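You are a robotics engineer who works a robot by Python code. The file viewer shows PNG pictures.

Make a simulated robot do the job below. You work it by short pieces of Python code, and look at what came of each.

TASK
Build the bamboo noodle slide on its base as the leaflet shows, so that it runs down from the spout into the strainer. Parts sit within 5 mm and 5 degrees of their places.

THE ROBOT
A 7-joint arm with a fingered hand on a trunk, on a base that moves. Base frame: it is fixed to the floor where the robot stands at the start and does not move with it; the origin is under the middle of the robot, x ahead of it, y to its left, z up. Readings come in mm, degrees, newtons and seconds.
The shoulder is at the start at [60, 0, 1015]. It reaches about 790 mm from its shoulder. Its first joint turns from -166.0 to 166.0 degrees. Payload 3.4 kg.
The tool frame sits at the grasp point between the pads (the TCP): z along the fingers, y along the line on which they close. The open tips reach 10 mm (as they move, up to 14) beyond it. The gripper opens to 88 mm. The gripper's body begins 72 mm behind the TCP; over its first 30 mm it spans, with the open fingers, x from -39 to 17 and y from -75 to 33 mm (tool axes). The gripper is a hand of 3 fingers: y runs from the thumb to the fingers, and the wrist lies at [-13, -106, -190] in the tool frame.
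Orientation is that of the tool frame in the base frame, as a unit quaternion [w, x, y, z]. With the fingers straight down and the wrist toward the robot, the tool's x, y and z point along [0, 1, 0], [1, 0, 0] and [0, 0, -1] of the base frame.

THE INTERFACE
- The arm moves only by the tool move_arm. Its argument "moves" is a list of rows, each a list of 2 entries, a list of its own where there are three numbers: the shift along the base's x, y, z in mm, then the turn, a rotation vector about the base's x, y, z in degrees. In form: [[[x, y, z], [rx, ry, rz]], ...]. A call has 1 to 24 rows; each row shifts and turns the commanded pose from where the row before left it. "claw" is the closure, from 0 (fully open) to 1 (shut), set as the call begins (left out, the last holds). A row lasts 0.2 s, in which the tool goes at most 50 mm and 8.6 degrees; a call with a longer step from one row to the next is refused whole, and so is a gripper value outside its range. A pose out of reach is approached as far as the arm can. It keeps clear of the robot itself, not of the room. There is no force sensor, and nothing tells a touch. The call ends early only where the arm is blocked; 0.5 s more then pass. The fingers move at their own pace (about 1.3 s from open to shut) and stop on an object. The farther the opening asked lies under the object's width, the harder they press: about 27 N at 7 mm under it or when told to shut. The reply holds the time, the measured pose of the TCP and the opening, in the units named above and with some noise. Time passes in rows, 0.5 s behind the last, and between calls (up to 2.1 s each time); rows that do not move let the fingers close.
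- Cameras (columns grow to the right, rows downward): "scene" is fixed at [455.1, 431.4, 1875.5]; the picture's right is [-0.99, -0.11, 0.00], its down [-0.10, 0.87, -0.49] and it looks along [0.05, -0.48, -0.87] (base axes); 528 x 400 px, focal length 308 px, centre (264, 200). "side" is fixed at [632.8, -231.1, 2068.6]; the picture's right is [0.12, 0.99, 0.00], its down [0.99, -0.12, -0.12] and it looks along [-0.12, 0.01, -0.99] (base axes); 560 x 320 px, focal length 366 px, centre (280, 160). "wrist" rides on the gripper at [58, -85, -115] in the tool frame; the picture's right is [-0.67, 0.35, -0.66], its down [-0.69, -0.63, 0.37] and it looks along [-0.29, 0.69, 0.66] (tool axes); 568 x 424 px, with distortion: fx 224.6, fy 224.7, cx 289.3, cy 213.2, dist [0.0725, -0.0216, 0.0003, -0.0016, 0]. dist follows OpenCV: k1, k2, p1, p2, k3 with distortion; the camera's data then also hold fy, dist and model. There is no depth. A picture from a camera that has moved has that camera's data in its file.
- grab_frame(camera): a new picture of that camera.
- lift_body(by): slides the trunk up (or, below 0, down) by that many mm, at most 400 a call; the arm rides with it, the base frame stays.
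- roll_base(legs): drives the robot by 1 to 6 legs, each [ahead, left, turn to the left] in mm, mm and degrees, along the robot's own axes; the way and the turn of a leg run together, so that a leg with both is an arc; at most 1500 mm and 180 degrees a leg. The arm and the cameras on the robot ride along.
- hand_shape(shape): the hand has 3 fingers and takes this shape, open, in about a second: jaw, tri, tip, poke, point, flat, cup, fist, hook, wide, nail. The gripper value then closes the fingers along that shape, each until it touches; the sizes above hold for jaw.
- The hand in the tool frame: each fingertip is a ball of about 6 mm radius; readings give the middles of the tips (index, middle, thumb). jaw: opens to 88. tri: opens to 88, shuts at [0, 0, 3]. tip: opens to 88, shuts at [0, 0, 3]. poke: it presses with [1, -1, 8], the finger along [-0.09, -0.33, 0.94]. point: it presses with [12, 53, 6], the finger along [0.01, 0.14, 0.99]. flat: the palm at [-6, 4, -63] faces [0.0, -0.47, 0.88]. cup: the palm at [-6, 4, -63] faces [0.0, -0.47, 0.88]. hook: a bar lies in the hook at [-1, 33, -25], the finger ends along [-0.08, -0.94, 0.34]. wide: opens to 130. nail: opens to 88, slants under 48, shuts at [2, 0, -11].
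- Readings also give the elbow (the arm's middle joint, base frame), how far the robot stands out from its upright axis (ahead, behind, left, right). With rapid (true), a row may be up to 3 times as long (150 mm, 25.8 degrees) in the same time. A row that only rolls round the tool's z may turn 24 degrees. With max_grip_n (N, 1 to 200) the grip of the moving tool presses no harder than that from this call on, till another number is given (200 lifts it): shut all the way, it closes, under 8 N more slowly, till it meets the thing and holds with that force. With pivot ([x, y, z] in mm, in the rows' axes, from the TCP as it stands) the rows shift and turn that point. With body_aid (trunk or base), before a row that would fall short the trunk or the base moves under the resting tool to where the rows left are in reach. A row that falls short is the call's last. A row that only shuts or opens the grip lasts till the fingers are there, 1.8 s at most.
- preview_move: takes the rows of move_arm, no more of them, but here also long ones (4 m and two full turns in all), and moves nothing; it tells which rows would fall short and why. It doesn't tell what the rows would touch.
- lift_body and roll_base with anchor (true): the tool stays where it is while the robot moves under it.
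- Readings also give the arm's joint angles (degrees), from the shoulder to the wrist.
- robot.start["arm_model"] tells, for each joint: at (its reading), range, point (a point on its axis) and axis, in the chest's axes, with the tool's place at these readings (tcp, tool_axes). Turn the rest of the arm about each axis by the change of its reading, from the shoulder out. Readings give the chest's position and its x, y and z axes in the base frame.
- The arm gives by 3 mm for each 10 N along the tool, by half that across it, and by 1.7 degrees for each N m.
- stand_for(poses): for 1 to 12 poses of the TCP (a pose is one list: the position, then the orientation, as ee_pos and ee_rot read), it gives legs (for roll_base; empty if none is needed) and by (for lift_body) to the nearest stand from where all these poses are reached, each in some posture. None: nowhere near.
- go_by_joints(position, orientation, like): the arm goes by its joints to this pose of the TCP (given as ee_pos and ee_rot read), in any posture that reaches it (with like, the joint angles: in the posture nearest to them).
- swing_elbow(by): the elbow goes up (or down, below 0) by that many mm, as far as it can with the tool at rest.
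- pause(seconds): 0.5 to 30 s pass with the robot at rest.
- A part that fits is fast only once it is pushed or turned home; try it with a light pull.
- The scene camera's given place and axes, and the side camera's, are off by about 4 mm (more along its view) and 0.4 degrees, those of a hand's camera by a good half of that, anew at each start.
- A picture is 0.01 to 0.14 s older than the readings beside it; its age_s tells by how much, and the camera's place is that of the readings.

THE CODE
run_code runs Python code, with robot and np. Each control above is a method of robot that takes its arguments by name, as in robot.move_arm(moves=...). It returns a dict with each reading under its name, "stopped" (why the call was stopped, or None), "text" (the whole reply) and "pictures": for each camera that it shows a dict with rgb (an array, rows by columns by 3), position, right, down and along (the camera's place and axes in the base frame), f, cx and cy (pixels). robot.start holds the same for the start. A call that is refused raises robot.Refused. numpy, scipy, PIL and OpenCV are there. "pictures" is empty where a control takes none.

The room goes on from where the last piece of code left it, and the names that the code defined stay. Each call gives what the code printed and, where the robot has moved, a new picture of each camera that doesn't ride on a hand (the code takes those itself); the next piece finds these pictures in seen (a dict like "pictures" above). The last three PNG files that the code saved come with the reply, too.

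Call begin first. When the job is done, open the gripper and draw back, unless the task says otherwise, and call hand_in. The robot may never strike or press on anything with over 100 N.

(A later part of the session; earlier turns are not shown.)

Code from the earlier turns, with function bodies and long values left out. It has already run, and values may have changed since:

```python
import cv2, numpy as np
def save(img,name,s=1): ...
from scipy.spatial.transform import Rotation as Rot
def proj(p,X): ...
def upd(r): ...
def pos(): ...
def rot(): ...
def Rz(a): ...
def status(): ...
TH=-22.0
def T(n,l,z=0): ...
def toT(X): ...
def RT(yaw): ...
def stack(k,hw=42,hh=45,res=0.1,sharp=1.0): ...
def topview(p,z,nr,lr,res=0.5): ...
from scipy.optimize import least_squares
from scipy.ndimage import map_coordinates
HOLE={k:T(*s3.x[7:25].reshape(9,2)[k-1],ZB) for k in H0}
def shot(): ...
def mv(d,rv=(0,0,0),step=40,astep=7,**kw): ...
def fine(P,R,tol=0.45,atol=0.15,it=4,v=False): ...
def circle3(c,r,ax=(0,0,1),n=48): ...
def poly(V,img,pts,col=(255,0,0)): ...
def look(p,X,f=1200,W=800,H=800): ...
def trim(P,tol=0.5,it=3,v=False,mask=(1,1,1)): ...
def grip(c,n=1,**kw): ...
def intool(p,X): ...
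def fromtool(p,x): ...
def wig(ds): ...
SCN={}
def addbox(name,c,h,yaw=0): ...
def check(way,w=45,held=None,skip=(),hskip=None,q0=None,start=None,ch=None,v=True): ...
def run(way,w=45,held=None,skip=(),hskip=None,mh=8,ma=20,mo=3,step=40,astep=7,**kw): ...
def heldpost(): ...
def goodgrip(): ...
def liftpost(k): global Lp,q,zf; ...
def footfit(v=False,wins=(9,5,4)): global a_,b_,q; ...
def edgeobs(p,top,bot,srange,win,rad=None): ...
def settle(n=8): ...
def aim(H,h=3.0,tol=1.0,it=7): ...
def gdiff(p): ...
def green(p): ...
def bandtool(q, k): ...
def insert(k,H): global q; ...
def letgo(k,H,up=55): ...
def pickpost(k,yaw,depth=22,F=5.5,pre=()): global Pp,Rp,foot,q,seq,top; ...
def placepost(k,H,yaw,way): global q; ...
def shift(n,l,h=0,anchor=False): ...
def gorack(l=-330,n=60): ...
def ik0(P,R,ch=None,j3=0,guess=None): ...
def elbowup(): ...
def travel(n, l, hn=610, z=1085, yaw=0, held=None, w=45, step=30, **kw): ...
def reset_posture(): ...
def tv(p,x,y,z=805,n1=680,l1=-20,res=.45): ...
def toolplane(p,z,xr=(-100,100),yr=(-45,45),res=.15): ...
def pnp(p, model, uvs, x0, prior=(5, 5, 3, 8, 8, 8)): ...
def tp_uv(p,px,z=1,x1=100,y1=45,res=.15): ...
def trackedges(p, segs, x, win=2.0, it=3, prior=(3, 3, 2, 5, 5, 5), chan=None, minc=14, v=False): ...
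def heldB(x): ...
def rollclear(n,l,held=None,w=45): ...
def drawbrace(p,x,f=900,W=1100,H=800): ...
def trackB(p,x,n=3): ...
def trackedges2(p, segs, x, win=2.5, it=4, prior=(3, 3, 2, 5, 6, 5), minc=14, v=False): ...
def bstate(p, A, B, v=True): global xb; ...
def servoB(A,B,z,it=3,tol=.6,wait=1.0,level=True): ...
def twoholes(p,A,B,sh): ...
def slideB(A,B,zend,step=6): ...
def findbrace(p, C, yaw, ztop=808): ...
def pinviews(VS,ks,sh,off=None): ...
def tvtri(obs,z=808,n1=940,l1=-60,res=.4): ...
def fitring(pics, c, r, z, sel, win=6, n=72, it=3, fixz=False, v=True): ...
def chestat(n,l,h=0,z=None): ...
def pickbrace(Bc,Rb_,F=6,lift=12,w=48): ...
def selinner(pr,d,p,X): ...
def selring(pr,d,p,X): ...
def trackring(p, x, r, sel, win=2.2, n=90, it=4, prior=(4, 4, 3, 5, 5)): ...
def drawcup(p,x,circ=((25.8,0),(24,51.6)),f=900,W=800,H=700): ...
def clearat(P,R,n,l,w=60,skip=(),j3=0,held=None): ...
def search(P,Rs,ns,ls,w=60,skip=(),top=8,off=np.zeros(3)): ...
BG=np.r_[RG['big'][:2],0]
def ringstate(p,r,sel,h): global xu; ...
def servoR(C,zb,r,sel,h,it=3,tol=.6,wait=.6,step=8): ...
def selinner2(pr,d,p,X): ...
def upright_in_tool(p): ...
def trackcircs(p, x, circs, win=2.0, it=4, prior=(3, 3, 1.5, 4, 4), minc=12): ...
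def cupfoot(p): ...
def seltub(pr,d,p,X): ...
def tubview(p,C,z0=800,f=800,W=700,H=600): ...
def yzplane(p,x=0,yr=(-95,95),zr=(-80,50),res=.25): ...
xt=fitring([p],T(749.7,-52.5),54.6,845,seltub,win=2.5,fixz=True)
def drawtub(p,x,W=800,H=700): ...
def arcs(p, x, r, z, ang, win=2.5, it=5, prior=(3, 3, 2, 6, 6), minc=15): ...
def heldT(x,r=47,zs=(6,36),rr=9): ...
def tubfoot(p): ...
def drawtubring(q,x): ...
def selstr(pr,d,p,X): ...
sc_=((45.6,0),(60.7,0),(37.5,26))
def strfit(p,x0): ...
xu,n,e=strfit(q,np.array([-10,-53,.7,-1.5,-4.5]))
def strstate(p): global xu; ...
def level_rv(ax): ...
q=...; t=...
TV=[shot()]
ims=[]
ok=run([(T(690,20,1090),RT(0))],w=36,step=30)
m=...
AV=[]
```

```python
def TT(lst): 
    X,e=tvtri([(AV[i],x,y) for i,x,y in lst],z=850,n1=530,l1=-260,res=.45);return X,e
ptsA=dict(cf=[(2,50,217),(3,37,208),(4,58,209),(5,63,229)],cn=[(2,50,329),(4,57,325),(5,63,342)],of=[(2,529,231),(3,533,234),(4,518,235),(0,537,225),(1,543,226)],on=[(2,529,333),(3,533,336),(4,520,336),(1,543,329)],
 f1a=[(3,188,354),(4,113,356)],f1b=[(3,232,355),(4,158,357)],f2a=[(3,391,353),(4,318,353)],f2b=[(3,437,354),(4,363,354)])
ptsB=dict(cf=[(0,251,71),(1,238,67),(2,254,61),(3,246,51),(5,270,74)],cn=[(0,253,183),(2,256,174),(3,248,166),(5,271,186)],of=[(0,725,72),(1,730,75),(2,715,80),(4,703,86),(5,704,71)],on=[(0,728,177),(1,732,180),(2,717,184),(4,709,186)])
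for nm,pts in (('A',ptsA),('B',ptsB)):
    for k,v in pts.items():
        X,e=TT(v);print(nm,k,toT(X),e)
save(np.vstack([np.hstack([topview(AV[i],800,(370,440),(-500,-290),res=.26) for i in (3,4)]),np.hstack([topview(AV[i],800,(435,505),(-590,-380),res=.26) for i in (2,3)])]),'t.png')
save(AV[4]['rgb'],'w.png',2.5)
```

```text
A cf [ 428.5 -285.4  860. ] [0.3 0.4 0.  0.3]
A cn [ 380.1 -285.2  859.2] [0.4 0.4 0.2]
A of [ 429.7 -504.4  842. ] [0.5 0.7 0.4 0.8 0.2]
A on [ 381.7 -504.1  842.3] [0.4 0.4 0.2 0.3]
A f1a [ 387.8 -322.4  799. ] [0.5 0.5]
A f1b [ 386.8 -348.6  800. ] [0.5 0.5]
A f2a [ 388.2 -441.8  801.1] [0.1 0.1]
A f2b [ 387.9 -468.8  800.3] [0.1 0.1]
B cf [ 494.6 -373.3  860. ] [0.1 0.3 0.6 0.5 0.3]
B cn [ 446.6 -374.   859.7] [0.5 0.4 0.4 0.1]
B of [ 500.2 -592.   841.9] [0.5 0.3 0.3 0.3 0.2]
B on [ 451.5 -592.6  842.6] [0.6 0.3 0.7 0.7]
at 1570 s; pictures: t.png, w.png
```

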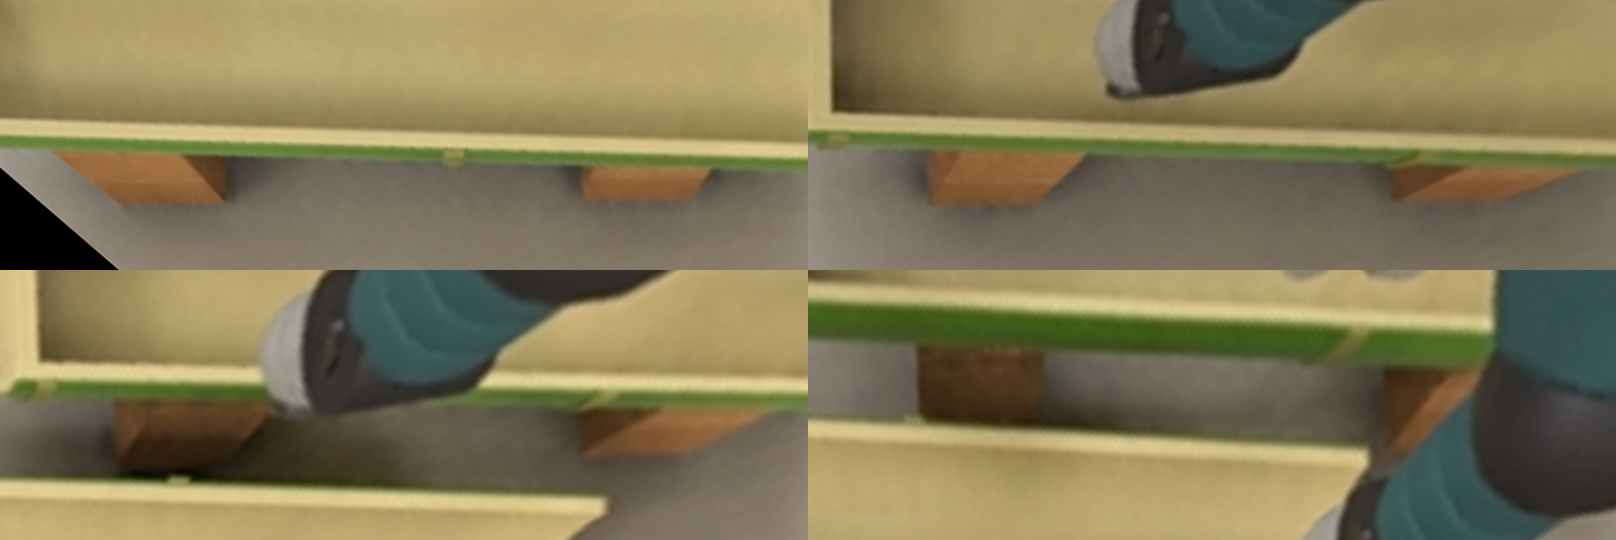

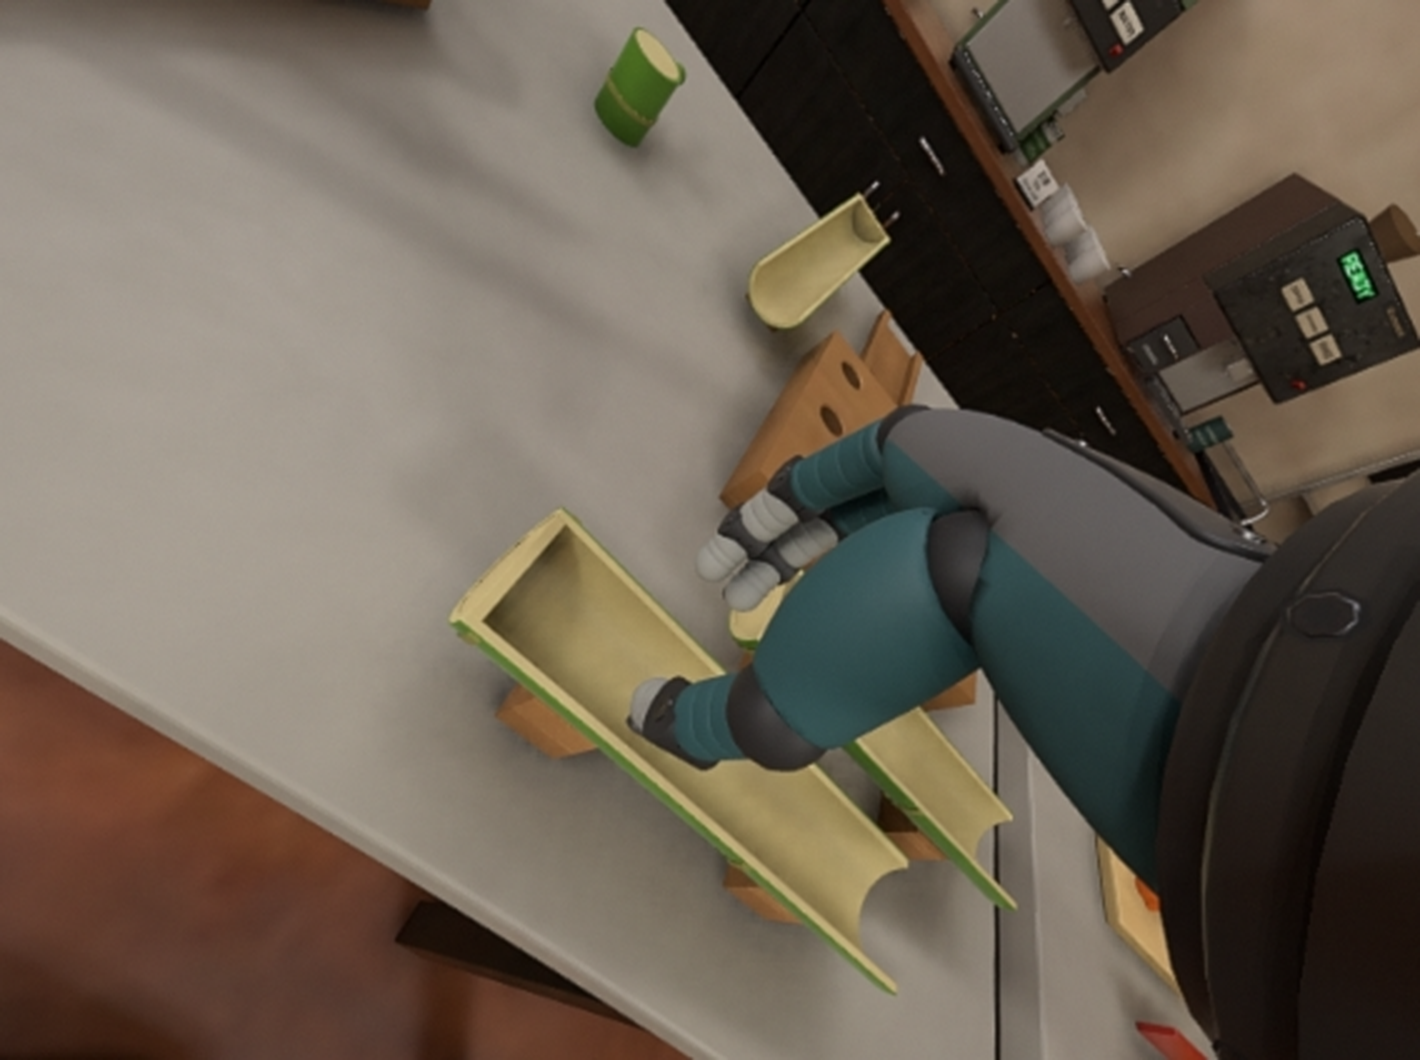

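```python
def iscream(c): return c[0]>95 and .84<c[1]/c[0]<1.03 and .42<c[2]/c[0]<.78
def isbrown(c): return c[0]>50 and .45<c[1]/c[0]<.76 and c[2]/c[0]<.52
def edgeobs(p,W,segs,win=2.5,minc=14,shrink=1.):
    # W: model->world function; segs: (a,b,outward,n,test); returns model pts, picture pts, picture normals
    im=p['rgb'].astype(float);M=[];U=[];N=[];K=[]
    for k,(a,b,nr,n,test) in enumerate(segs):
        a=np.array(a,float);b=np.array(b,float);tgm=(b-a)/np.linalg.norm(b-a)
        for t in np.linspace(0,1,n):
            m=a+(b-a)*t;Xs=W(np.array([m,m+np.array(nr),m+tgm]))
            if (Xs[0]-p['position'])@p['along']<25: continue
            u0,u1,u2=proj(p,Xs);tg=(u2-u0)/np.linalg.norm(u2-u0);nn=np.array([-tg[1],tg[0]]);sc=(u1-u0)@nn
            if sc<0: nn=-nn;sc=-sc
            ts=np.linspace(-1,1,41)*max(win*sc,2.5)*shrink;uv=u0+ts[:,None]*nn
            if uv.min()<2 or uv[:,0].max()>im.shape[1]-3 or uv[:,1].max()>im.shape[0]-3: continue
            pr=np.stack([map_coordinates(im[...,c],[uv[:,1],uv[:,0]],order=1) for c in range(3)],1)
            if not test(pr[:4].mean(0)): continue
            if test is iscream:
                s=pr[:,0]/np.maximum(pr[:,1],1);g=np.linalg.norm(pr[8:]-pr[:-8],axis=1)*(pr[8:,0]<pr[:-8,0])
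                if iscream(pr[-3:].mean(0)) and pr[-3:,0].mean()>.8*pr[:4,0].mean(): continue
                c=pr[-3:].mean(0)
                if c[0]<c[1]*.75 and c[2]>c[1]*.85: continue   # hand (teal)
            else:
                g=np.linalg.norm(pr[8:]-pr[:-8],axis=1)
                if isbrown(pr[-3:].mean(0)) and abs(pr[-3:,0].mean()-pr[:4,0].mean())<20: continue
            pk=[j for j in range(1,len(g)-1) if g[j]>=g[j-1] and g[j]>=g[j+1] and g[j]>max(minc,.45*g.max())]
            if not pk: continue
            j=pk[0];lo,hi=max(0,j-4),min(len(g),j+5);w=np.clip(g[lo:hi]-g[j]*.7,0,None);jj=(w*np.arange(lo,hi)).sum()/w.sum()+4
            M.append((k,t));U.append(u0+np.interp(jj,np.arange(41),ts)*nn);N.append(nn)
    return M,np.array(U),np.array(N)
GP=dict(xc=110.8,xo=-108.2,zc=59.8,zo=42.2,hw=24.15,fw=17.4,fl=14.)
def tsegs(g,side=None,feet=True):
    xc,xo,zc,zo,hw,fw,fl=[g[k] for k in ('xc','xo','zc','zo','hw','fw','fl')];zr=lambda x:zo+(zc-zo)*(x-xo)/(xc-xo);S=[]
    for s in (1,-1):
        S.append(([xo+3,s*hw,zr(xo+3)],[xc-9,s*hw,zr(xc-9)],[0,s,0],30,iscream))
    for s in (1,-1): S.append(([xo,s*(hw-.8),zo],[xo,s*(hw-2.4),zo],[-1,0,0],3,iscream))
    S.append(([xc,-hw+3,zc],[xc,hw-3,zc],[1,0,0],12,iscream))
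    if feet and side:
        for c in (60,-60):
            S.append(([c-fl+2,side*fw,0],[c+fl-2,side*fw,0],[0,0,-1],8,isbrown))
            S.append(([c-fl,side*fw,1],[c-fl,side*fw,7],[-1,0,0],4,isbrown));S.append(([c+fl,side*fw,1],[c+fl,side*fw,7],[1,0,0],4,isbrown))
    return S
def segpts(S,M): return np.array([np.array(S[k][0],float)+(np.array(S[k][1],float)-S[k][0])*t for k,t in M])
def tablepose(x): # n,l,heading of the closed end (table frame)
    R=Rz(TH+x[2]);c=T(x[0],x[1],800);return lambda m:c+R.apply(m)
def fittrough(pics,x,g,free=(),it=4,win=3):
    g=dict(g);x=np.array(x,float)
    for k in range(it):
        O=[];W=tablepose(x);R=Rz(TH+x[2])
        for p in pics:
            cm=R.inv().apply(p['position']-T(x[0],x[1],800));side=np.sign(cm[1]) if abs(cm[1])>45 else None
            S=tsegs(g,side)
            M,U,N=edgeobs(p,W,S,win=win,shrink=1 if k<2 else .7)
            keep=[i for i,(kk,t) in enumerate(M) if not (kk==4 and cm[0]>g['xc']-5)]
            if keep: O.append((p,side,[M[i] for i in keep],U[keep],N[keep]))
        def rs(v):
            gg=dict(g);gg.update(zip(free,v[3:]));W=tablepose(v[:3])
            return np.concatenate([((proj(p,W(segpts(tsegs(gg,sd),M))).reshape(-1,2)-U)*N).sum(1) for p,sd,M,U,N in O])
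        s=least_squares(rs,np.r_[x,[g[k_] for k_ in free]],loss='soft_l1',f_scale=.3);x=s.x[:3];g.update(zip(free,s.x[3:]))
    return x,g,len(s.fun),round(float(np.median(np.abs(s.fun))),2)
FREE=('xc','xo','zc','zo','hw','fw','fl')
xA,gA,n,e=fittrough(AV,[405,-395.8,90.4],GP,FREE);print(xA,{k:round(v,2) for k,v in gA.items()},n,e)
xB,gB,n,e=fittrough(AV,[473.3,-485,91.4],GP,FREE);print(xB,{k:round(v,2) for k,v in gB.items()},n,e)
def drawT(V,img,W,g=None,col=(255,0,0)):
    g=GP if g is None else g;xc,xo,zc,zo,hw,fw,fl=[g[k] for k in ('xc','xo','zc','zo','hw','fw','fl')]
    poly(V,img,W(np.array([[xo,hw,zo],[xc,hw,zc],[xc,-hw,zc],[xo,-hw,zo],[xo,hw,zo]])),col)
    for c in (60,-60):
        poly(V,img,W(np.array([[c-fl,fw,0],[c+fl,fw,0],[c+fl,-fw,0],[c-fl,-fw,0],[c-fl,fw,0]])),(0,255,255));poly(V,img,W(circle3([c,0,0],6.5)),(0,0,255))
    return img
ims=[]
for i in (3,4):
    V=look(AV[i],T(420,-400,830),f=650,W=800,H=700);img=np.ascontiguousarray(V['rgb']);drawT(V,img,tablepose(xA),gA);drawT(V,img,tablepose(xB),gB);ims.append(img)
save(np.hstack(ims),'t.png')
```

```text
[ 405.  -394.7   90.5] {'xc': np.float64(108.97), 'xo': np.float64(-109.49), 'zc': np.float64(61.0), 'zo': np.float64(41.68), 'hw': np.float64(24.22), 'fw': np.float64(17.42), 'fl': np.float64(13.79)} 293 0.21
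[ 473.1 -483.1   91.6] {'xc': np.float64(109.48), 'xo': np.float64(-109.49), 'zc': np.float64(60.92), 'zo': np.float64(41.52), 'hw': np.float64(24.19), 'fw': np.float64(17.68), 'fl': np.float64(14.03)} 335 0.23
at 1570 s; pictures: t.png
```

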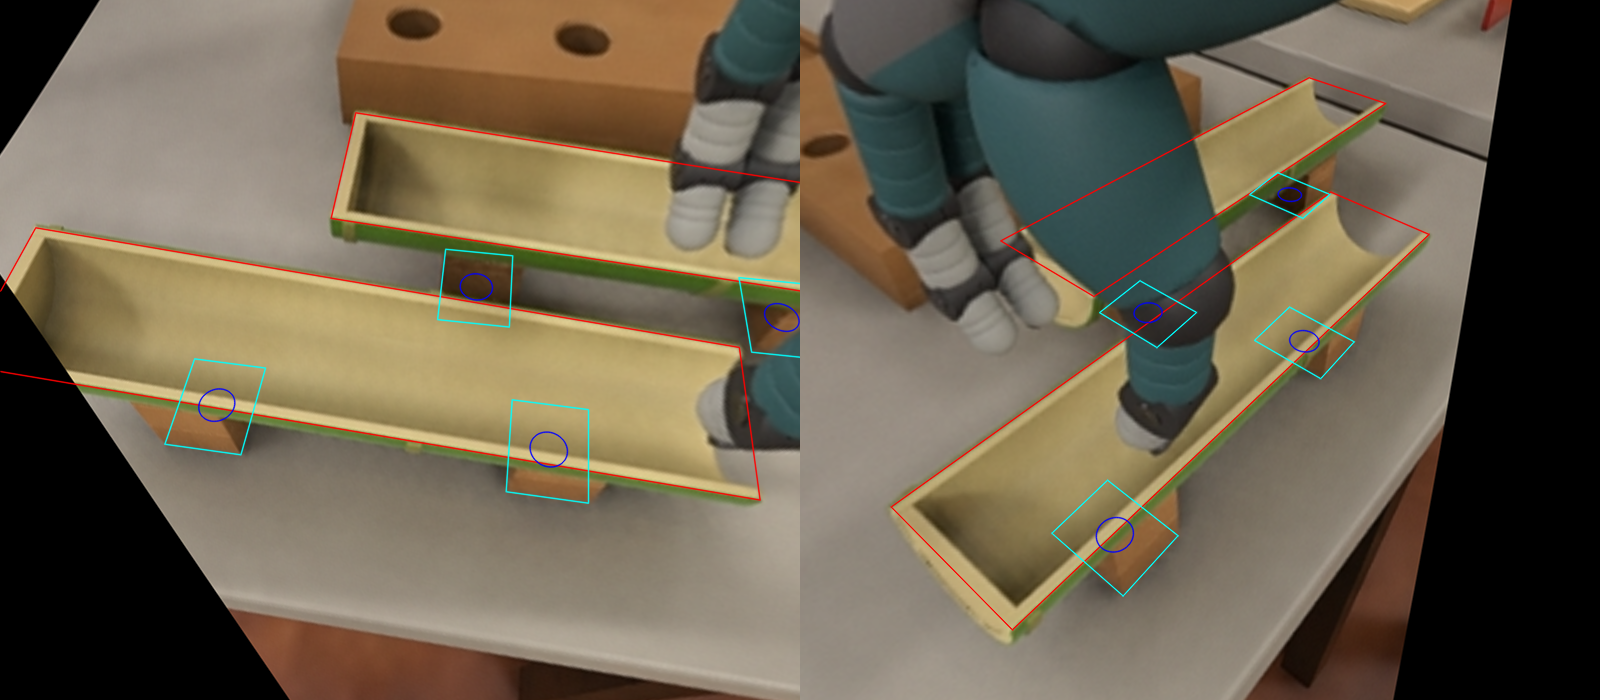

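```python
GP.update(xc=109.4,xo=-109.5,zc=61.0,zo=41.6,hw=24.2,fw=17.5,fl=14.)
for k in ('rimN','rimF','trA','trB'): SCN.pop(k,None)
def addtrough(nm,c,head,z0=800):
    R=Rz(TH+head);c=np.r_[c[:2],z0];Rs=R*Rot.from_euler('y',-5.06,degrees=True)
    SCN[nm]=('box',c+R.apply([0,0,39]),np.array([110.5,25.2,12.5]),Rs)
    SCN[nm+'f1']=('box',c+R.apply([60,0,17]),np.array([14,17.5,17]),R);SCN[nm+'f2']=('box',c+R.apply([-60,0,12]),np.array([14,17.5,12]),R)
def TK(nm): return (nm,nm+'f1',nm+'f2')
def deltrough(nm):
    for k in TK(nm): SCN.pop(k,None)
addtrough('trA',T(*xA[:2]),xA[2]);addtrough('trB',T(*xB[:2]),xB[2])
ok=run([(T(440,-345,1000),RT(-30)),(T(480,-345,1020),RT(0))],w=36,step=30)
print(rollclear(-210,-330,None,36));shift(-210,-330);reset_posture()
def tgrip(x,along,depth=5.0,flip=False):
    # tool pose for a cross grip at 'along' from the trough's middle; flip: closed end toward tool -x
    R=RT(x[2]-90+(180 if flip else 0));zr=51.3+along*.0886
    return tablepose(x)(np.array([along,0,zr-depth]))-R.apply([-1.2,-.5,2.8]),R
Pg,Rg=tgrip(xA,52)
ok=run([(Pg+[0,0,50],Rg)],w=66,claw=.25)
check([(Pg,Rg),(Pg+T(0,75),Rg)],w=66,skip=TK('trA'));status()
```

```text
[ 440. -345. 1000.] ik 0.6 hand (60.0, 'trA', 14) arm (196.0, 'black', 11) held  [-71.  51. -80. 104.  47.  37.   9.]
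[ 480. -345. 1020.] ik 0.0 hand (131.1, 'trB', 4) arm (282.1, 'trA', 12) held  [-49.  36. -59.  95.  53.  34. -32.]
(147.4, 'trA', 0)
baseT [-210.6 -328.2   -1. ] hand [ 375.6 -293.9 1020. ] [-48.2, 35.2, -57.1, 96.4, 52.7, 32.3, -32.8]
posture [-6.7, 23.1, -2.7, 96.4, -2.5, 23.4, 5.2]
[ 405.  -341.5  903.7] ik 0.3 hand (38.1, 'trA', 0) arm (198.6, 'trA', 12) held  [ 5. 41.  4. 91.  0. 10. -5.]
[ 405.  -341.5  853.7] ik 0.3 hand (15.6, 'trB', 5) arm (152.2, 'trA', 12) held  [ 5. 48.  4. 91.  0.  5. -5.]
[ 405.  -266.5  853.7] ik 0.6 hand (34.2, 'trB', 5) arm (147.0, 'trA', 12) held  [-13.  49.  -8.  90.   5.   5.   4.]
t 1579.1 pos [250.6, -469.7, 903.6] rot [0.002, 0.828, 0.561, -0.001] w 64.5 j [4.2, 42.0, 3.2, 90.1, 0.3, 10.9, -4.1] elbow [-86.7, -341.2, 1278.3] base [-318.2, -225.5, -23.0] trunk [-579.0, 11.0]
at 1579 s; pictures: scene, side
```

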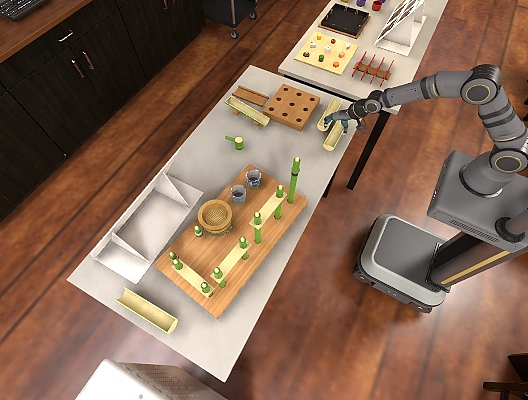

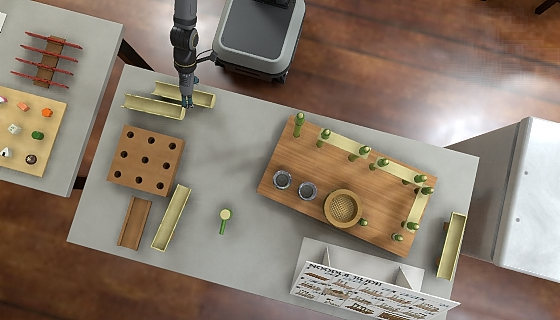

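```python
shift(-250,-300)
def descend(Pg,Rg,h=50):
    fine(Pg+[0,0,h],Rg,it=1);mv([0,0,-(h-12)],step=12);trim(Pg+[0,0,11],it=1);p=trim(Pg,it=2);print('at grip',toT(p['P']-Pg),(p['Rt']*Rg.inv()).as_rotvec(degrees=True));return p
ok=run([(Pg+[0,0,50],Rg)],w=66)
p=descend(Pg,Rg)
grip(1.0,max_grip_n=7);upd(robot.pause(seconds=.7));q=shot();print(q['w'],q['tips'].tolist())
if 38<q['w']<55:
    r=mv(T(0,80,0),step=6);q=shot();print(q['w'],q['tips'].tolist(),toT(q['P']))
save(q['rgb'],'w.png',2)
grip(.25);mv([0,0,60],step=15);upd(robot.pause(seconds=.5));p=shot()
xA2,_,n,e=fittrough([p],xA+[0,80,0],GP,win=5);print(xA2,n,e)
V=look(p,T(xA2[0],xA2[1],840),f=650,W=900,H=700);save(drawT(V,np.ascontiguousarray(V['rgb']),tablepose(xA2)),'t.png')
```

```text
baseT [-249.9 -302.2   -1. ] hand [ 368.9 -310.1  903.4] [4.2, 42.0, 3.2, 90.2, 0.3, 10.8, -4.1]
[ 405.  -341.5  903.7] ik 0.5 hand (33.8, 'trA', 0) arm (198.6, 'trA', 12) held  [10. 49.  7. 77. -0. 17. -8.]
at grip [0.4 0.2 0.1] [ 0.4  0.1 -0.1]
42.5 [[4.8, 26.9, 4.0], [-9.1, 28.5, 3.5], [-0.3, -28.5, 2.4]]
42.1 [[5.1, 27.9, 3.0], [-9.1, 27.0, 4.5], [-0.3, -28.5, 2.4]] [ 404.  -261.   851.9]
[ 404.2 -314.8   90.1] 62 0.12
at 1594 s; pictures: scene, side, w.png, t.png
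```

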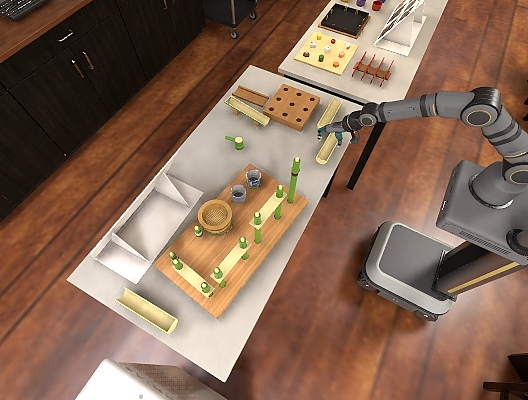

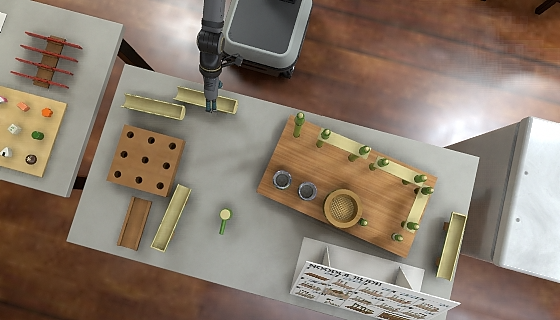

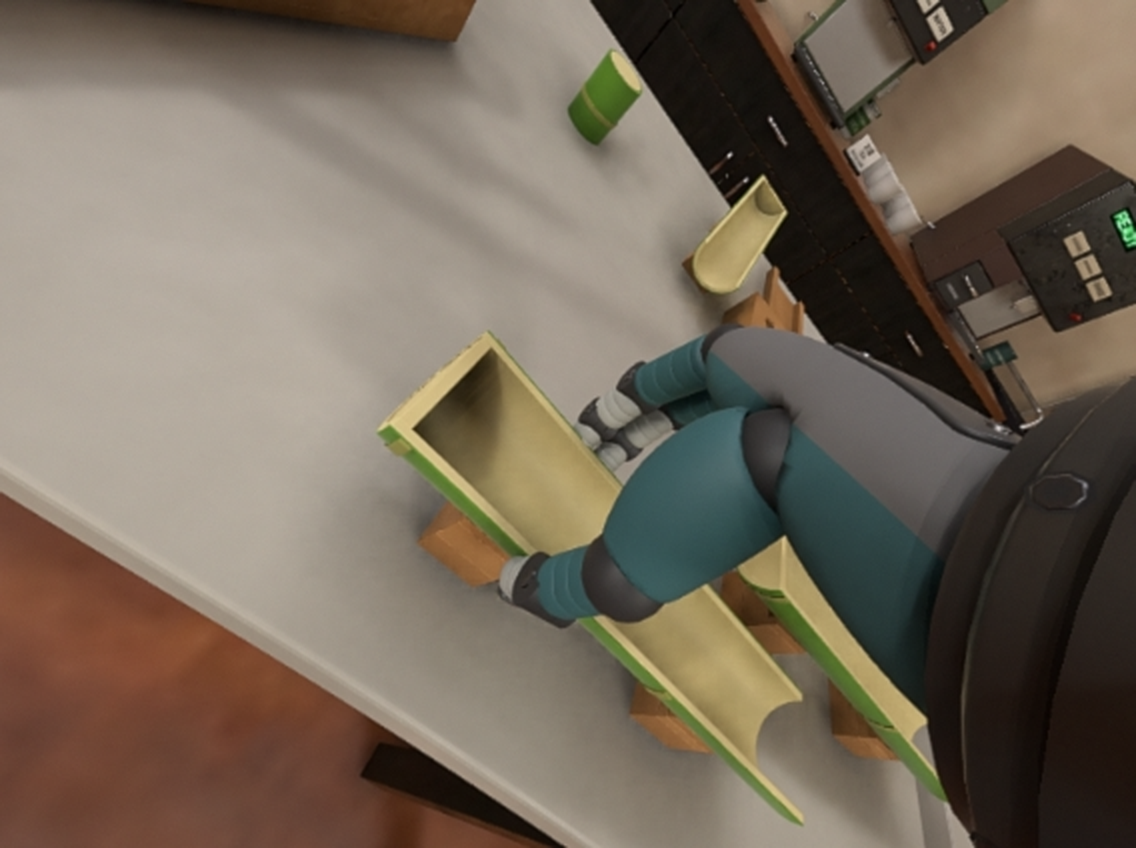

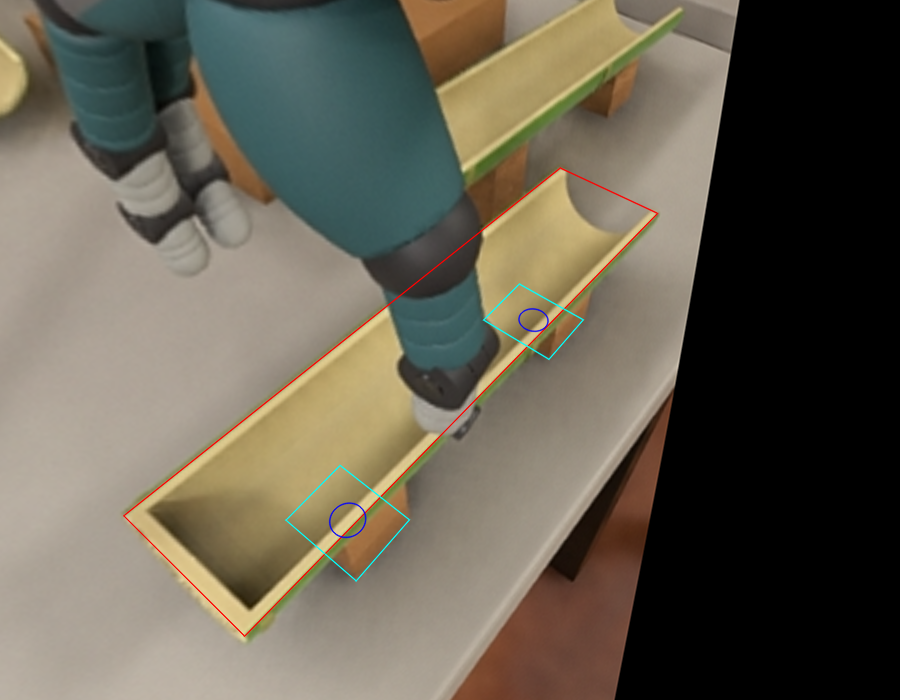

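```python
xA=xA2;addtrough('trA',T(*xA[:2]),xA[2])
GM=np.array([8,0,47.])
def TR(x,flip): return Rot.from_rotvec(x[3:],degrees=True)*(Rot.from_euler('y',180,degrees=True) if flip else Rot.from_euler('x',180,degrees=True))
def handpose(p,x,flip):
    R=TR(x,flip);return lambda m:fromtool(p,x[:3]+R.apply(np.array(m)-GM))
def trackT(p,x,flip,it=4,win=3,prior=(2,2,1.5,4,5,3),feet=True):
    x0=np.array(x,float);x=x0.copy()
    for k in range(it):
        R=TR(x,flip);cm=R.inv().apply(intool(p,p['position'])-x[:3])+GM
        S=tsegs(GP,np.sign(cm[1]),feet);M,U,N=edgeobs(p,handpose(p,x,flip),S,win=win,shrink=1 if k<2 else .7)
        if len(M)<15: return x,len(M),9
        m=segpts(S,M);wt=np.array([1 if kk<2 else 1.4 if kk<5 else .8 for kk,t in M])
        def rs(v): return np.r_[((proj(p,handpose(p,v,flip)(m))-U)*N).sum(1)*wt/.3/max(1,np.sqrt(len(M)/25)),(v-x0)/np.array(prior)]
        s=least_squares(rs,x,loss='soft_l1',f_scale=.7);x=s.x
    return x,len(M),round(float(np.median(np.abs(s.fun[:-6]))*.3*max(1,np.sqrt(len(M)/25))),2)
def viewT(p,x,flip,f=620,W=1100,H=800):
    Wf=handpose(p,x,flip);V=look(p,Wf(np.array([-15 if flip else 15,0,35.])),f=f,W=W,H=H);return drawT(V,np.ascontiguousarray(V['rgb']),Wf)
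def picktrough(x,flip,F=9,along=8,lift=12,w=66,nm=None):
    global xt,q
    Pg,Rg=tgrip(x,along,flip=flip)
    if not run([(Pg+[0,0,50],Rg)],w=w,claw=.25): return False
    o=check([(Pg,Rg)],w=w,skip=TK(nm))
    if o[0][1]<3: print('too close');return False
    p=descend(Pg,Rg)
    R0_=p['Rt'].inv()*Rz(TH+x[2]);xt=np.r_[intool(p,tablepose(x)(GM)),(R0_*TR(np.zeros(6),flip).inv()).as_rotvec(degrees=True)];print('expected',xt)
    grip(1.0,max_grip_n=F);upd(robot.pause(seconds=.7));q=shot();xt,n,e=trackT(q,xt,flip,win=4);print(xt,n,e,q['w'],q['tips'].tolist())
    if not 38<q['w']<55: return False
    for i in range(2):
        mv([0,0,lift/2],step=2);upd(robot.pause(seconds=.7));q=shot();xt,n,e=trackT(q,xt,flip,win=4);print(xt,n,e,q['w'])
    return 38<q['w']<55
ok=picktrough(xA,False,nm='trA');print(ok)
save(viewT(q,xt,False),'t.png')
```

```text
[ 404.7 -305.6  899.8] ik 0.3 hand (38.1, 'trA', 0) arm (198.8, 'trA', 12) held  [ 2. 49.  1. 78.  2. 16. -4.]
[ 404.7 -305.6  849.8] ik 0.3 hand (38.8, 'table', 0) arm (152.2, 'trA', 12) held  [ 2. 56.  1. 77.  2. 11. -4.]
at grip [0.6 0.4 0.1] [-0.2 -0.3 -0.2]
expected [-1.6 -1.1  2.9  0.4  0.  -0.2]
[-1.3  0.   3.1  0.6  0.   0.1] 74 0.08 42.8 [[5.3, 26.6, 2.3], [-9.3, 27.7, 3.6], [0.3, -27.8, 1.6]]
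[-1.3  0.   3.1  0.7  0.   0.1] 79 0.08 42.8
[-1.3  0.1  3.1  0.7  0.   0.1] 79 0.09 42.8
True
at 1605 s; pictures: scene, side, t.png
```

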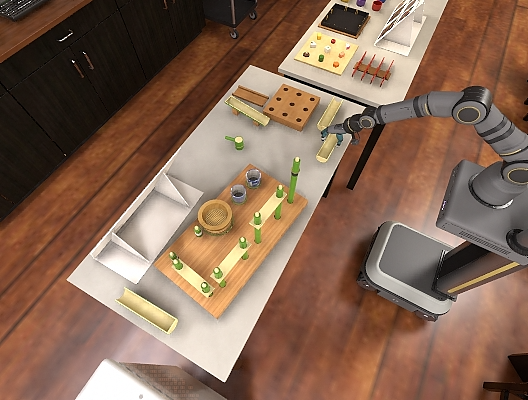

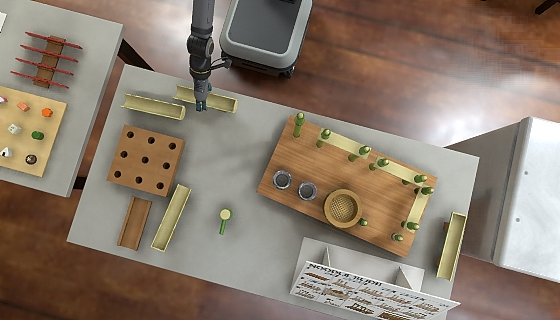

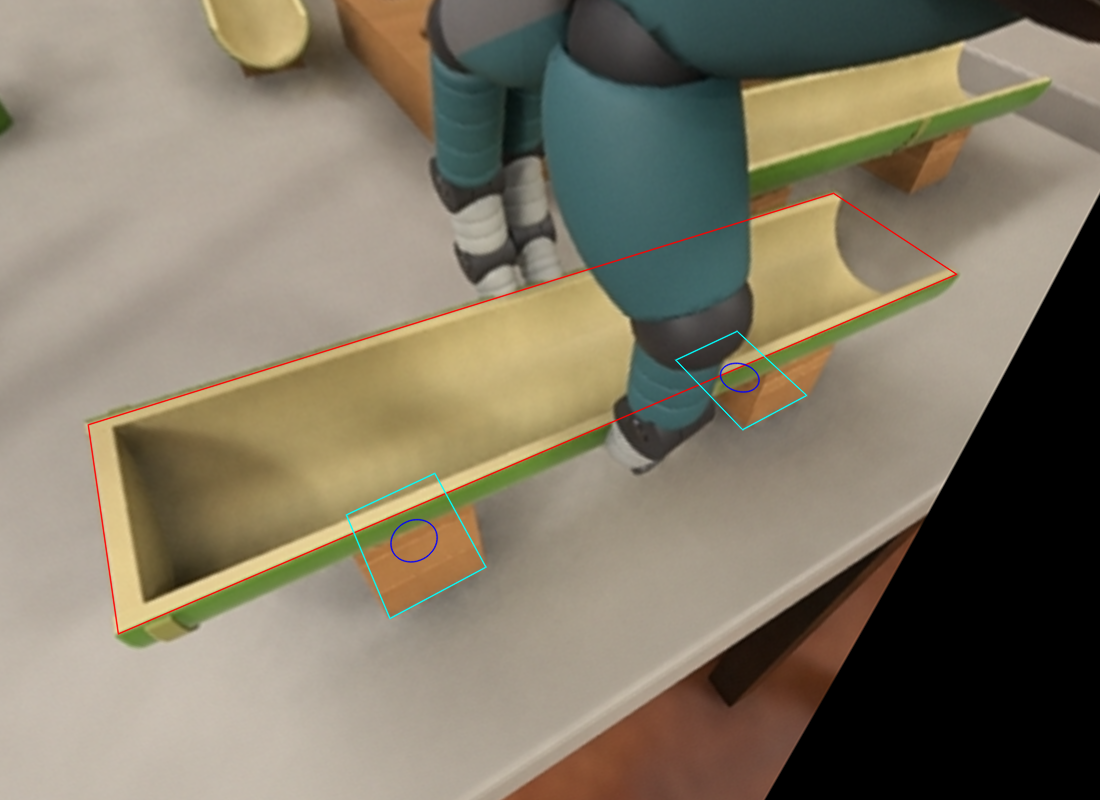

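```python
def heldTr(x,flip):
    R=TR(x,flip);pts=[[a,b,51.3+a*.0886-c,r] for a in np.linspace(-103,103,17) for b,c,r in ((-18,7,7.5),(18,7,7.5),(0,17,9))]
    pts+=[[c+a,b,z,7] for c in (60,-60) for a in (-8,8) for b in (-11,11) for z in (6,18)]
    pts=np.array(pts,float);return np.c_[x[:3]+R.apply(pts[:,:3]-GM),pts[:,3]]
deltrough('trA');HR=heldTr(xt,False);p0=toT(pos())
ok=run([(T(p0[0],p0[1],950),rot())],w=50,held=HR,mh=2,mo=2,step=12)
ok=ok and run([(T(350,-300,1100),RT(0))],w=50,held=HR,step=20)
q=shot();xt,n,e=trackT(q,xt,False,win=4);print(xt,n,e,q['w'])
m=rollclear(70,-260,HR,50);print(m)
if ok and m[0]>20:
    shift(70,-260);m=rollclear(70,370,HR,50);print(m)
    if m[0]>20: shift(70,370)
elbowup();upd(robot.pause(seconds=1))
q=shot();xt,n,e=trackT(q,xt,False,win=4);print(xt,n,e,q['w'])
def tcp_for(Cc,Co,z,x,flip):
    # tool pose that puts the feet (closed end over Cc, open over Co) level at height z
    u=(Cc-Co)[:2];Rw=Rz(np.degrees(np.arctan2(u[1],u[0])));Rt=Rw*TR(x,flip).inv();G=np.r_[(Cc+Co)[:2]/2,z]+Rw.apply(GM)
    return G-Rt.apply(x[:3]),Rt
Pw,Rw_=tcp_for(HOLE[8],HOLE[9],887,xt,False)
o=check([(Pw+[0,0,60],Rw_),(Pw,Rw_)],w=66,held=HR,hskip=('whA','whB'))
```

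```text
[ 404.9 -306.8  950. ] ik 0.3 hand (53.5, 'trB', 4) arm (207.4, 'trB', 12) held (15.4, 'trB', 9) [ 2. 43.  1. 79.  2. 21. -4.]
[ 350. -300. 1100.] ik 0.4 hand (111.7, 'trB', 4) arm (284.4, 'trB', 12) held (63.9, 'trB', 63) [ 0. 20.  0. 85.  1. 38. -2.]
[-1.3 -0.1  2.8  0.7 -0.1  0.1] 83 0.08 42.7
(185.0, 'black', 96)
baseT [  72.9 -258.    -0.6] hand [ 671.7 -255.6 1098.1] [0.3, 20.7, 0.0, 84.4, 1.3, 38.2, -1.8]
(92.5, 'yelA', 104)
baseT [ 65.7 377.6   0.1] hand [ 666.3  391.3 1100.1] [0.3, 20.6, 0.0, 84.4, 1.3, 38.2, -1.8]
[-2.  -0.5  2.6  0.5 -1.3  0.6] 88 0.14 42.6
[676.8 368.8 996.6] ik 0.4 hand (62.2, 'yelA', 14) arm (142.0, 'redB', 12) held (20.3, 'yelA', 57) [-3. 29. -6. 93. -2. 21.  9.]
[676.8 368.8 936.6] ik 0.3 hand (40.3, 'yelA', 18) arm (89.1, 'redB', 12) held (5.5, 'str4', 61) [-3. 35. -6. 95. -2. 12. 10.]
at 1616 s; pictures: scene, side
```

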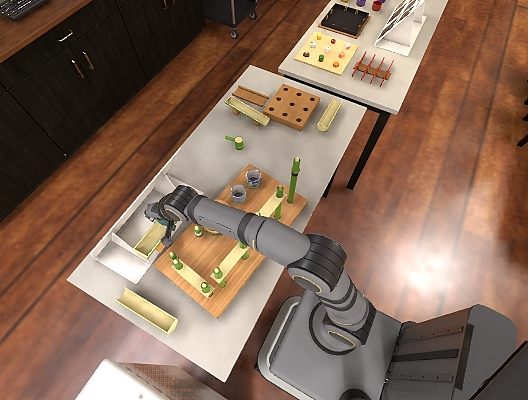

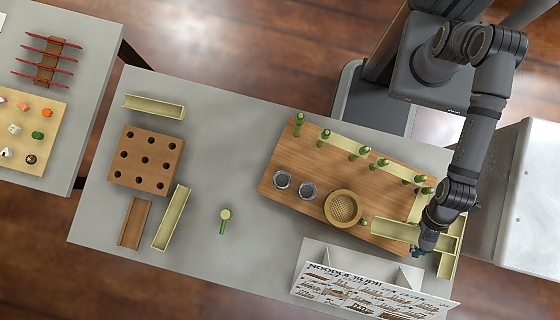

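```python
def greenness(pr): return (pr[...,1]-pr[...,0])/np.maximum(pr[...,1],30)
def fitpin(pics,C,sh,it=4,v=True):
    c=np.array(C[:2],float)
    for k in range(it):
        O=[]
        for p in pics:
            im=p['rgb'].astype(float);d=p['position'][:2]-c;a0=np.arctan2(d[1],d[0]);D=np.linalg.norm(d);L=[]
            for a in np.radians(np.linspace(-70,70,13)): L.append((6,0,a0+a,'in',0))
            for s in (1,-1):
                for z in (1,2.5): L.append((6,z,a0+s*np.arccos(min(1,6/D)),'in',1))
                for z in (-3,-6,-9,-12): L.append((11,z,a0+s*np.arccos(min(1,11/D)),'out',1))
                for a in (100,112,124): L.append((10.8,-.5,a0+s*np.radians(a),'out',0))
            for r,z,a,kind,vert in L:
                rad=np.array([np.cos(a),np.sin(a),0]);m=r*rad+[0,0,sh+z];tg=np.array([0,0,1.]) if vert else np.array([-rad[1],rad[0],0]);X=np.r_[c,0]+m
                u0,u1,u2=proj(p,[X,X+rad,X+tg]);t=(u2-u0)/np.linalg.norm(u2-u0);nn=np.array([-t[1],t[0]]);sc=(u1-u0)@nn
                if sc<0: nn=-nn;sc=-sc
                ts=np.linspace(-1,1,31)*max(2.0,sc*(3 if k==0 else 2));uv=u0+ts[:,None]*nn
                if uv.min()<2 or uv[:,0].max()>565 or uv[:,1].max()>421: continue
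                pr=np.stack([map_coordinates(im[...,ch],[uv[:,1],uv[:,0]],order=1) for ch in range(3)],1);g=greenness(pr)
                if kind=='in':
                    if not(g[:3].mean()<0 and g[-3:].mean()>.17 and pr[:3,0].mean()>80): continue
                    y=pr[:,0]
                else:
                    if not(g[:3].mean()>.17 and g[-3:].mean()<.02): continue
                    y=pr[:,1]-pr[:,0]
                s_=np.clip((y-y[-3:].mean())/(y[:3].mean()-y[-3:].mean()),0,1);j=s_.sum()-.5
                O.append((p,m,u0+np.interp(j,np.arange(31),ts)*nn,nn,sc))
        if len(O)<8: 
            if v: print('pin: too few',len(O))
            return np.r_[C[:2],0]
        def rs(c): return np.array([(proj(p,np.r_[c,0]+m)-u)@nn for p,m,u,nn,sc in O])
        s=least_squares(rs,c,loss='soft_l1',f_scale=.3);c=s.x
    if v: print('pin off',toT(np.r_[c-C[:2],0])[:2].round(2).tolist(),len(O),round(float(np.median(np.abs(s.fun))),2))
    return np.r_[c,0]
VS=[]
for dn,dl,dz in [(40,-25,70),(45,-20,30)]:
    if run([(Pw+T(dn,dl,dz),Rw_)],w=50,held=HR,mo=8,step=15):
        upd(robot.pause(seconds=.7));VS.append(shot())
for p_ in VS: fitpin([p_],HOLE[8],887);fitpin([p_],HOLE[9],887)
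Cc=fitpin(VS,HOLE[8],887);Co=fitpin(VS,HOLE[9],887)
save(pinviews(VS,(8,9),887,off={8:np.r_[(Cc-HOLE[8])[:2],0],9:np.r_[(Co-HOLE[9])[:2],0]}),'pins.png');print(np.linalg.norm(Cc-Co))
q=VS[-1];xt,n,e=trackT(q,xt,False);print(xt,n,e);save(viewT(q,xt,False),'t.png')
```

```text
[ 716.8  343.8 1006.6] ik 0.4 hand (56.6, 'leaflet', 8) arm (166.7, 'blueB', 11) held (57.3, 'whB', 65) [ 2. 37. -4. 78.  1. 27.  4.]
[721.8 348.8 966.6] ik 0.4 hand (61.7, 'leaflet', 22) arm (141.3, 'redB', 11) held (27.6, 'whB', 65) [ 1. 41. -4. 79.  1. 23.  5.]
pin off [1.74, -1.36] 31 0.1
pin off [1.1, -2.59] 31 0.15
pin off [1.42, -1.21] 31 0.07
pin off [0.87, -2.25] 31 0.25
pin off [1.56, -1.28] 62 0.15
pin off [0.97, -2.43] 62 0.24
120.77575200174637
[-1.9 -0.5  2.2  0.5 -1.1  1. ] 94 0.12
at 1621 s; pictures: scene, side, pins.png, t.png
```

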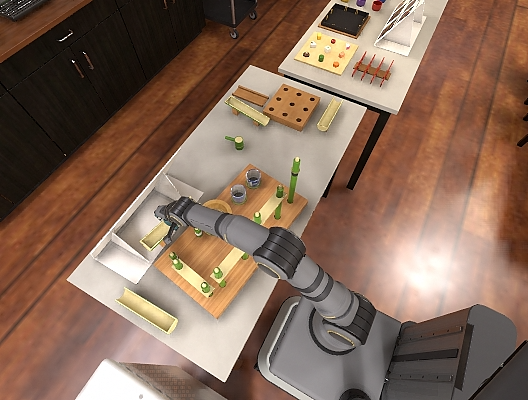

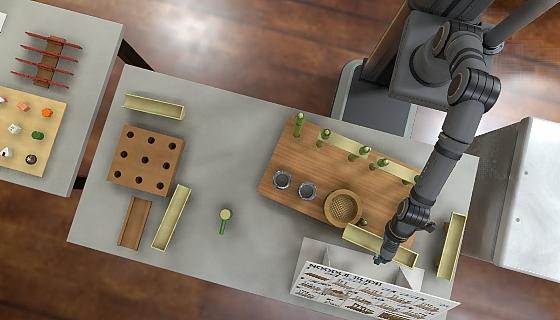

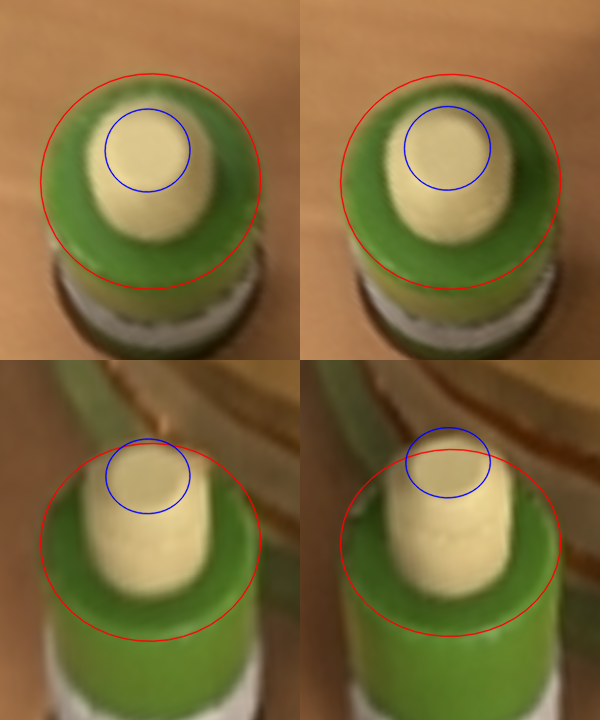

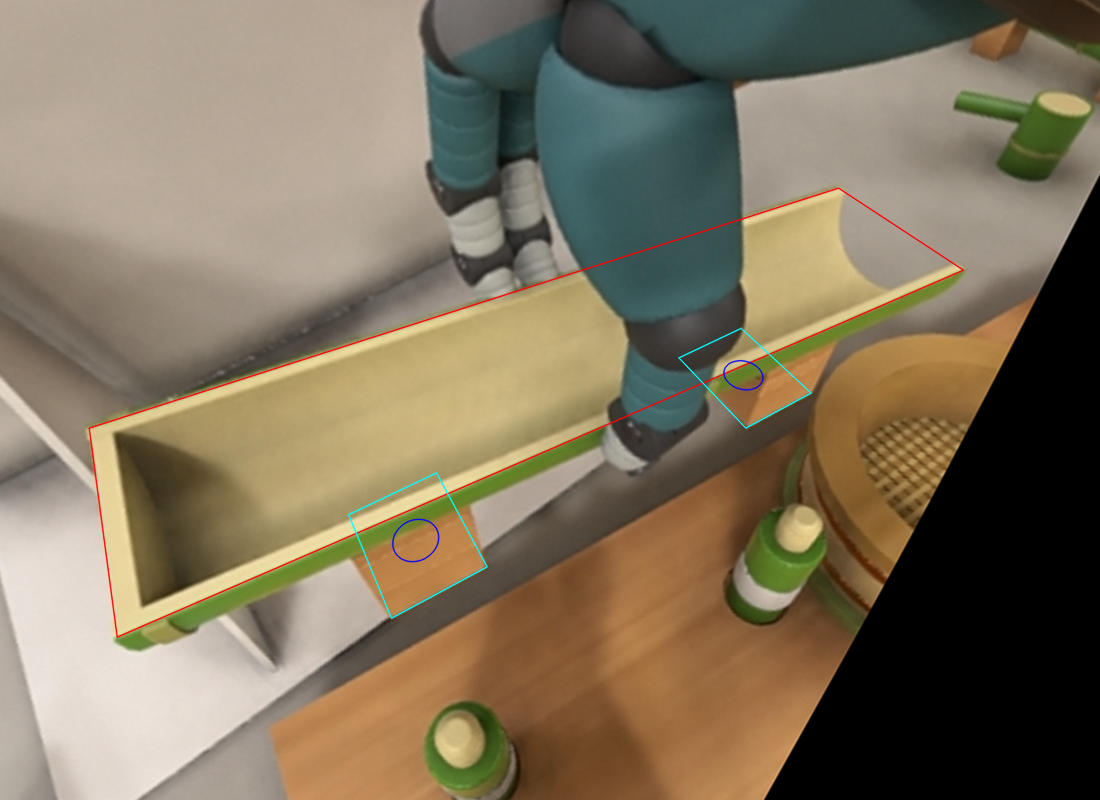

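```python
Co=HOLE[9]*[1,1,0]+T(0.9,-1.9)
def tstate(p,Cc,Co,flip,v=True):
    global xt
    x,n,e=trackT(p,xt,flip)
    if n>=35 and e<.3: xt=x
    Wf=handpose(p,xt,flip);h=Wf(np.array([[60,0,0],[-60,0,0],[0,10,0],[0,-10,0.]]));roll=np.degrees((h[2,2]-h[3,2])/20)
    if v: print('xt',xt,n,e,'C',toT(h[0]-np.r_[Cc[:2],0]),'O',toT(h[1]-np.r_[Co[:2],0]),'roll',round(roll,1),'w',p['w'],'tcpz',round(p['P'][2],1))
    return h[:2],roll
def servoT(Cc,Co,z,flip,it=3,tol=.55,wait=.7,step=8):
    for i in range(it+1):
        upd(robot.pause(seconds=wait));p=shot();h,roll=tstate(p,Cc,Co,flip)
        e=h-np.array([np.r_[Cc[:2],z],np.r_[Co[:2],z]]);u=(Cc-Co)[:2];u/=np.linalg.norm(u);lat=e[:,:2]@[-u[1],u[0]];al=(e[:,:2]@u).mean()
        if (np.abs(lat).max()<tol and abs(al)<tol and abs(e[:,2].mean())<1.5 and abs(e[0,2]-e[1,2])<1.3 and abs(roll)<1.2) or i==it: return p
        Pn,Rn=tcp_for(Cc,Co,z,xt,flip);g=1 if i==0 else .75
        rv=(Rn*p['Rt'].inv()).as_rotvec(degrees=True);rv[np.abs(rv)<.15]=0;Rn=Rot.from_rotvec(rv*g,degrees=True)*p['Rt'];c=h.mean(0)
        Pn=c-e.mean(0)*g-Rn.apply(intool(p,c))
        if mv(Pn-p['P'],rv*g,step=step,astep=2)['stopped']: return shot()
def feetview(p,Cc,Co,sh,flip):
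    Wf=handpose(p,xt,flip);ims=[]
    for s,C in ((60,Cc),(-60,Co))[::-1 if flip else 1]:
        c=Wf(np.array([s,0,-5.]));V=look(p,c,f=9*np.linalg.norm(c-p['position']),W=700,H=650);img=np.ascontiguousarray(V['rgb']);drawT(V,img,Wf)
        poly(V,img,circle3(np.r_[C[:2],sh],11),(255,0,255));ims.append(img)
    return np.hstack(ims)
Pw,Rw_=tcp_for(Cc,Co,887,xt,False)
ok=run([(Pw+[0,0,32],Rw_)],w=50,held=HR,mo=8,step=12)
p=servoT(Cc,Co,905,False)
save(feetview(p,Cc,Co,887,False),'f.png')
```

```text
[678.1 367.2 968.2] ik 0.5 hand (52.3, 'yelA', 14) arm (117.5, 'redB', 12) held (10.8, 'whB', 65) [-4. 32. -7. 94.  0. 17.  8.]
xt [-3.  -0.4  2.5  0.8 -1.6 -0.6] 89 0.15 C [ -2.   -2.7 919.4] O [  1.2  -2.9 920.8] roll 0.4 w 42.2 tcpz 969.5
xt [-2.1 -0.2  2.8  0.7 -1.5  0.7] 91 0.19 C [  0.4   1.  905.5] O [ -2.1   1.7 905.6] roll 0.1 w 42.4 tcpz 955.4
xt [-1.8 -0.5  2.1  0.6 -1.4  0.8] 92 0.14 C [  0.5   1.  906.4] O [ -0.9   1.5 906.1] roll -0.0 w 42.3 tcpz 955.4
xt [-2.  -0.4  2.3  0.6 -1.4  0.8] 93 0.18 C [  0.4  -0.2 905.1] O [ -0.    0.1 904.9] roll 0.1 w 42.3 tcpz 954.4
at 1627 s; pictures: scene, side, f.png
```

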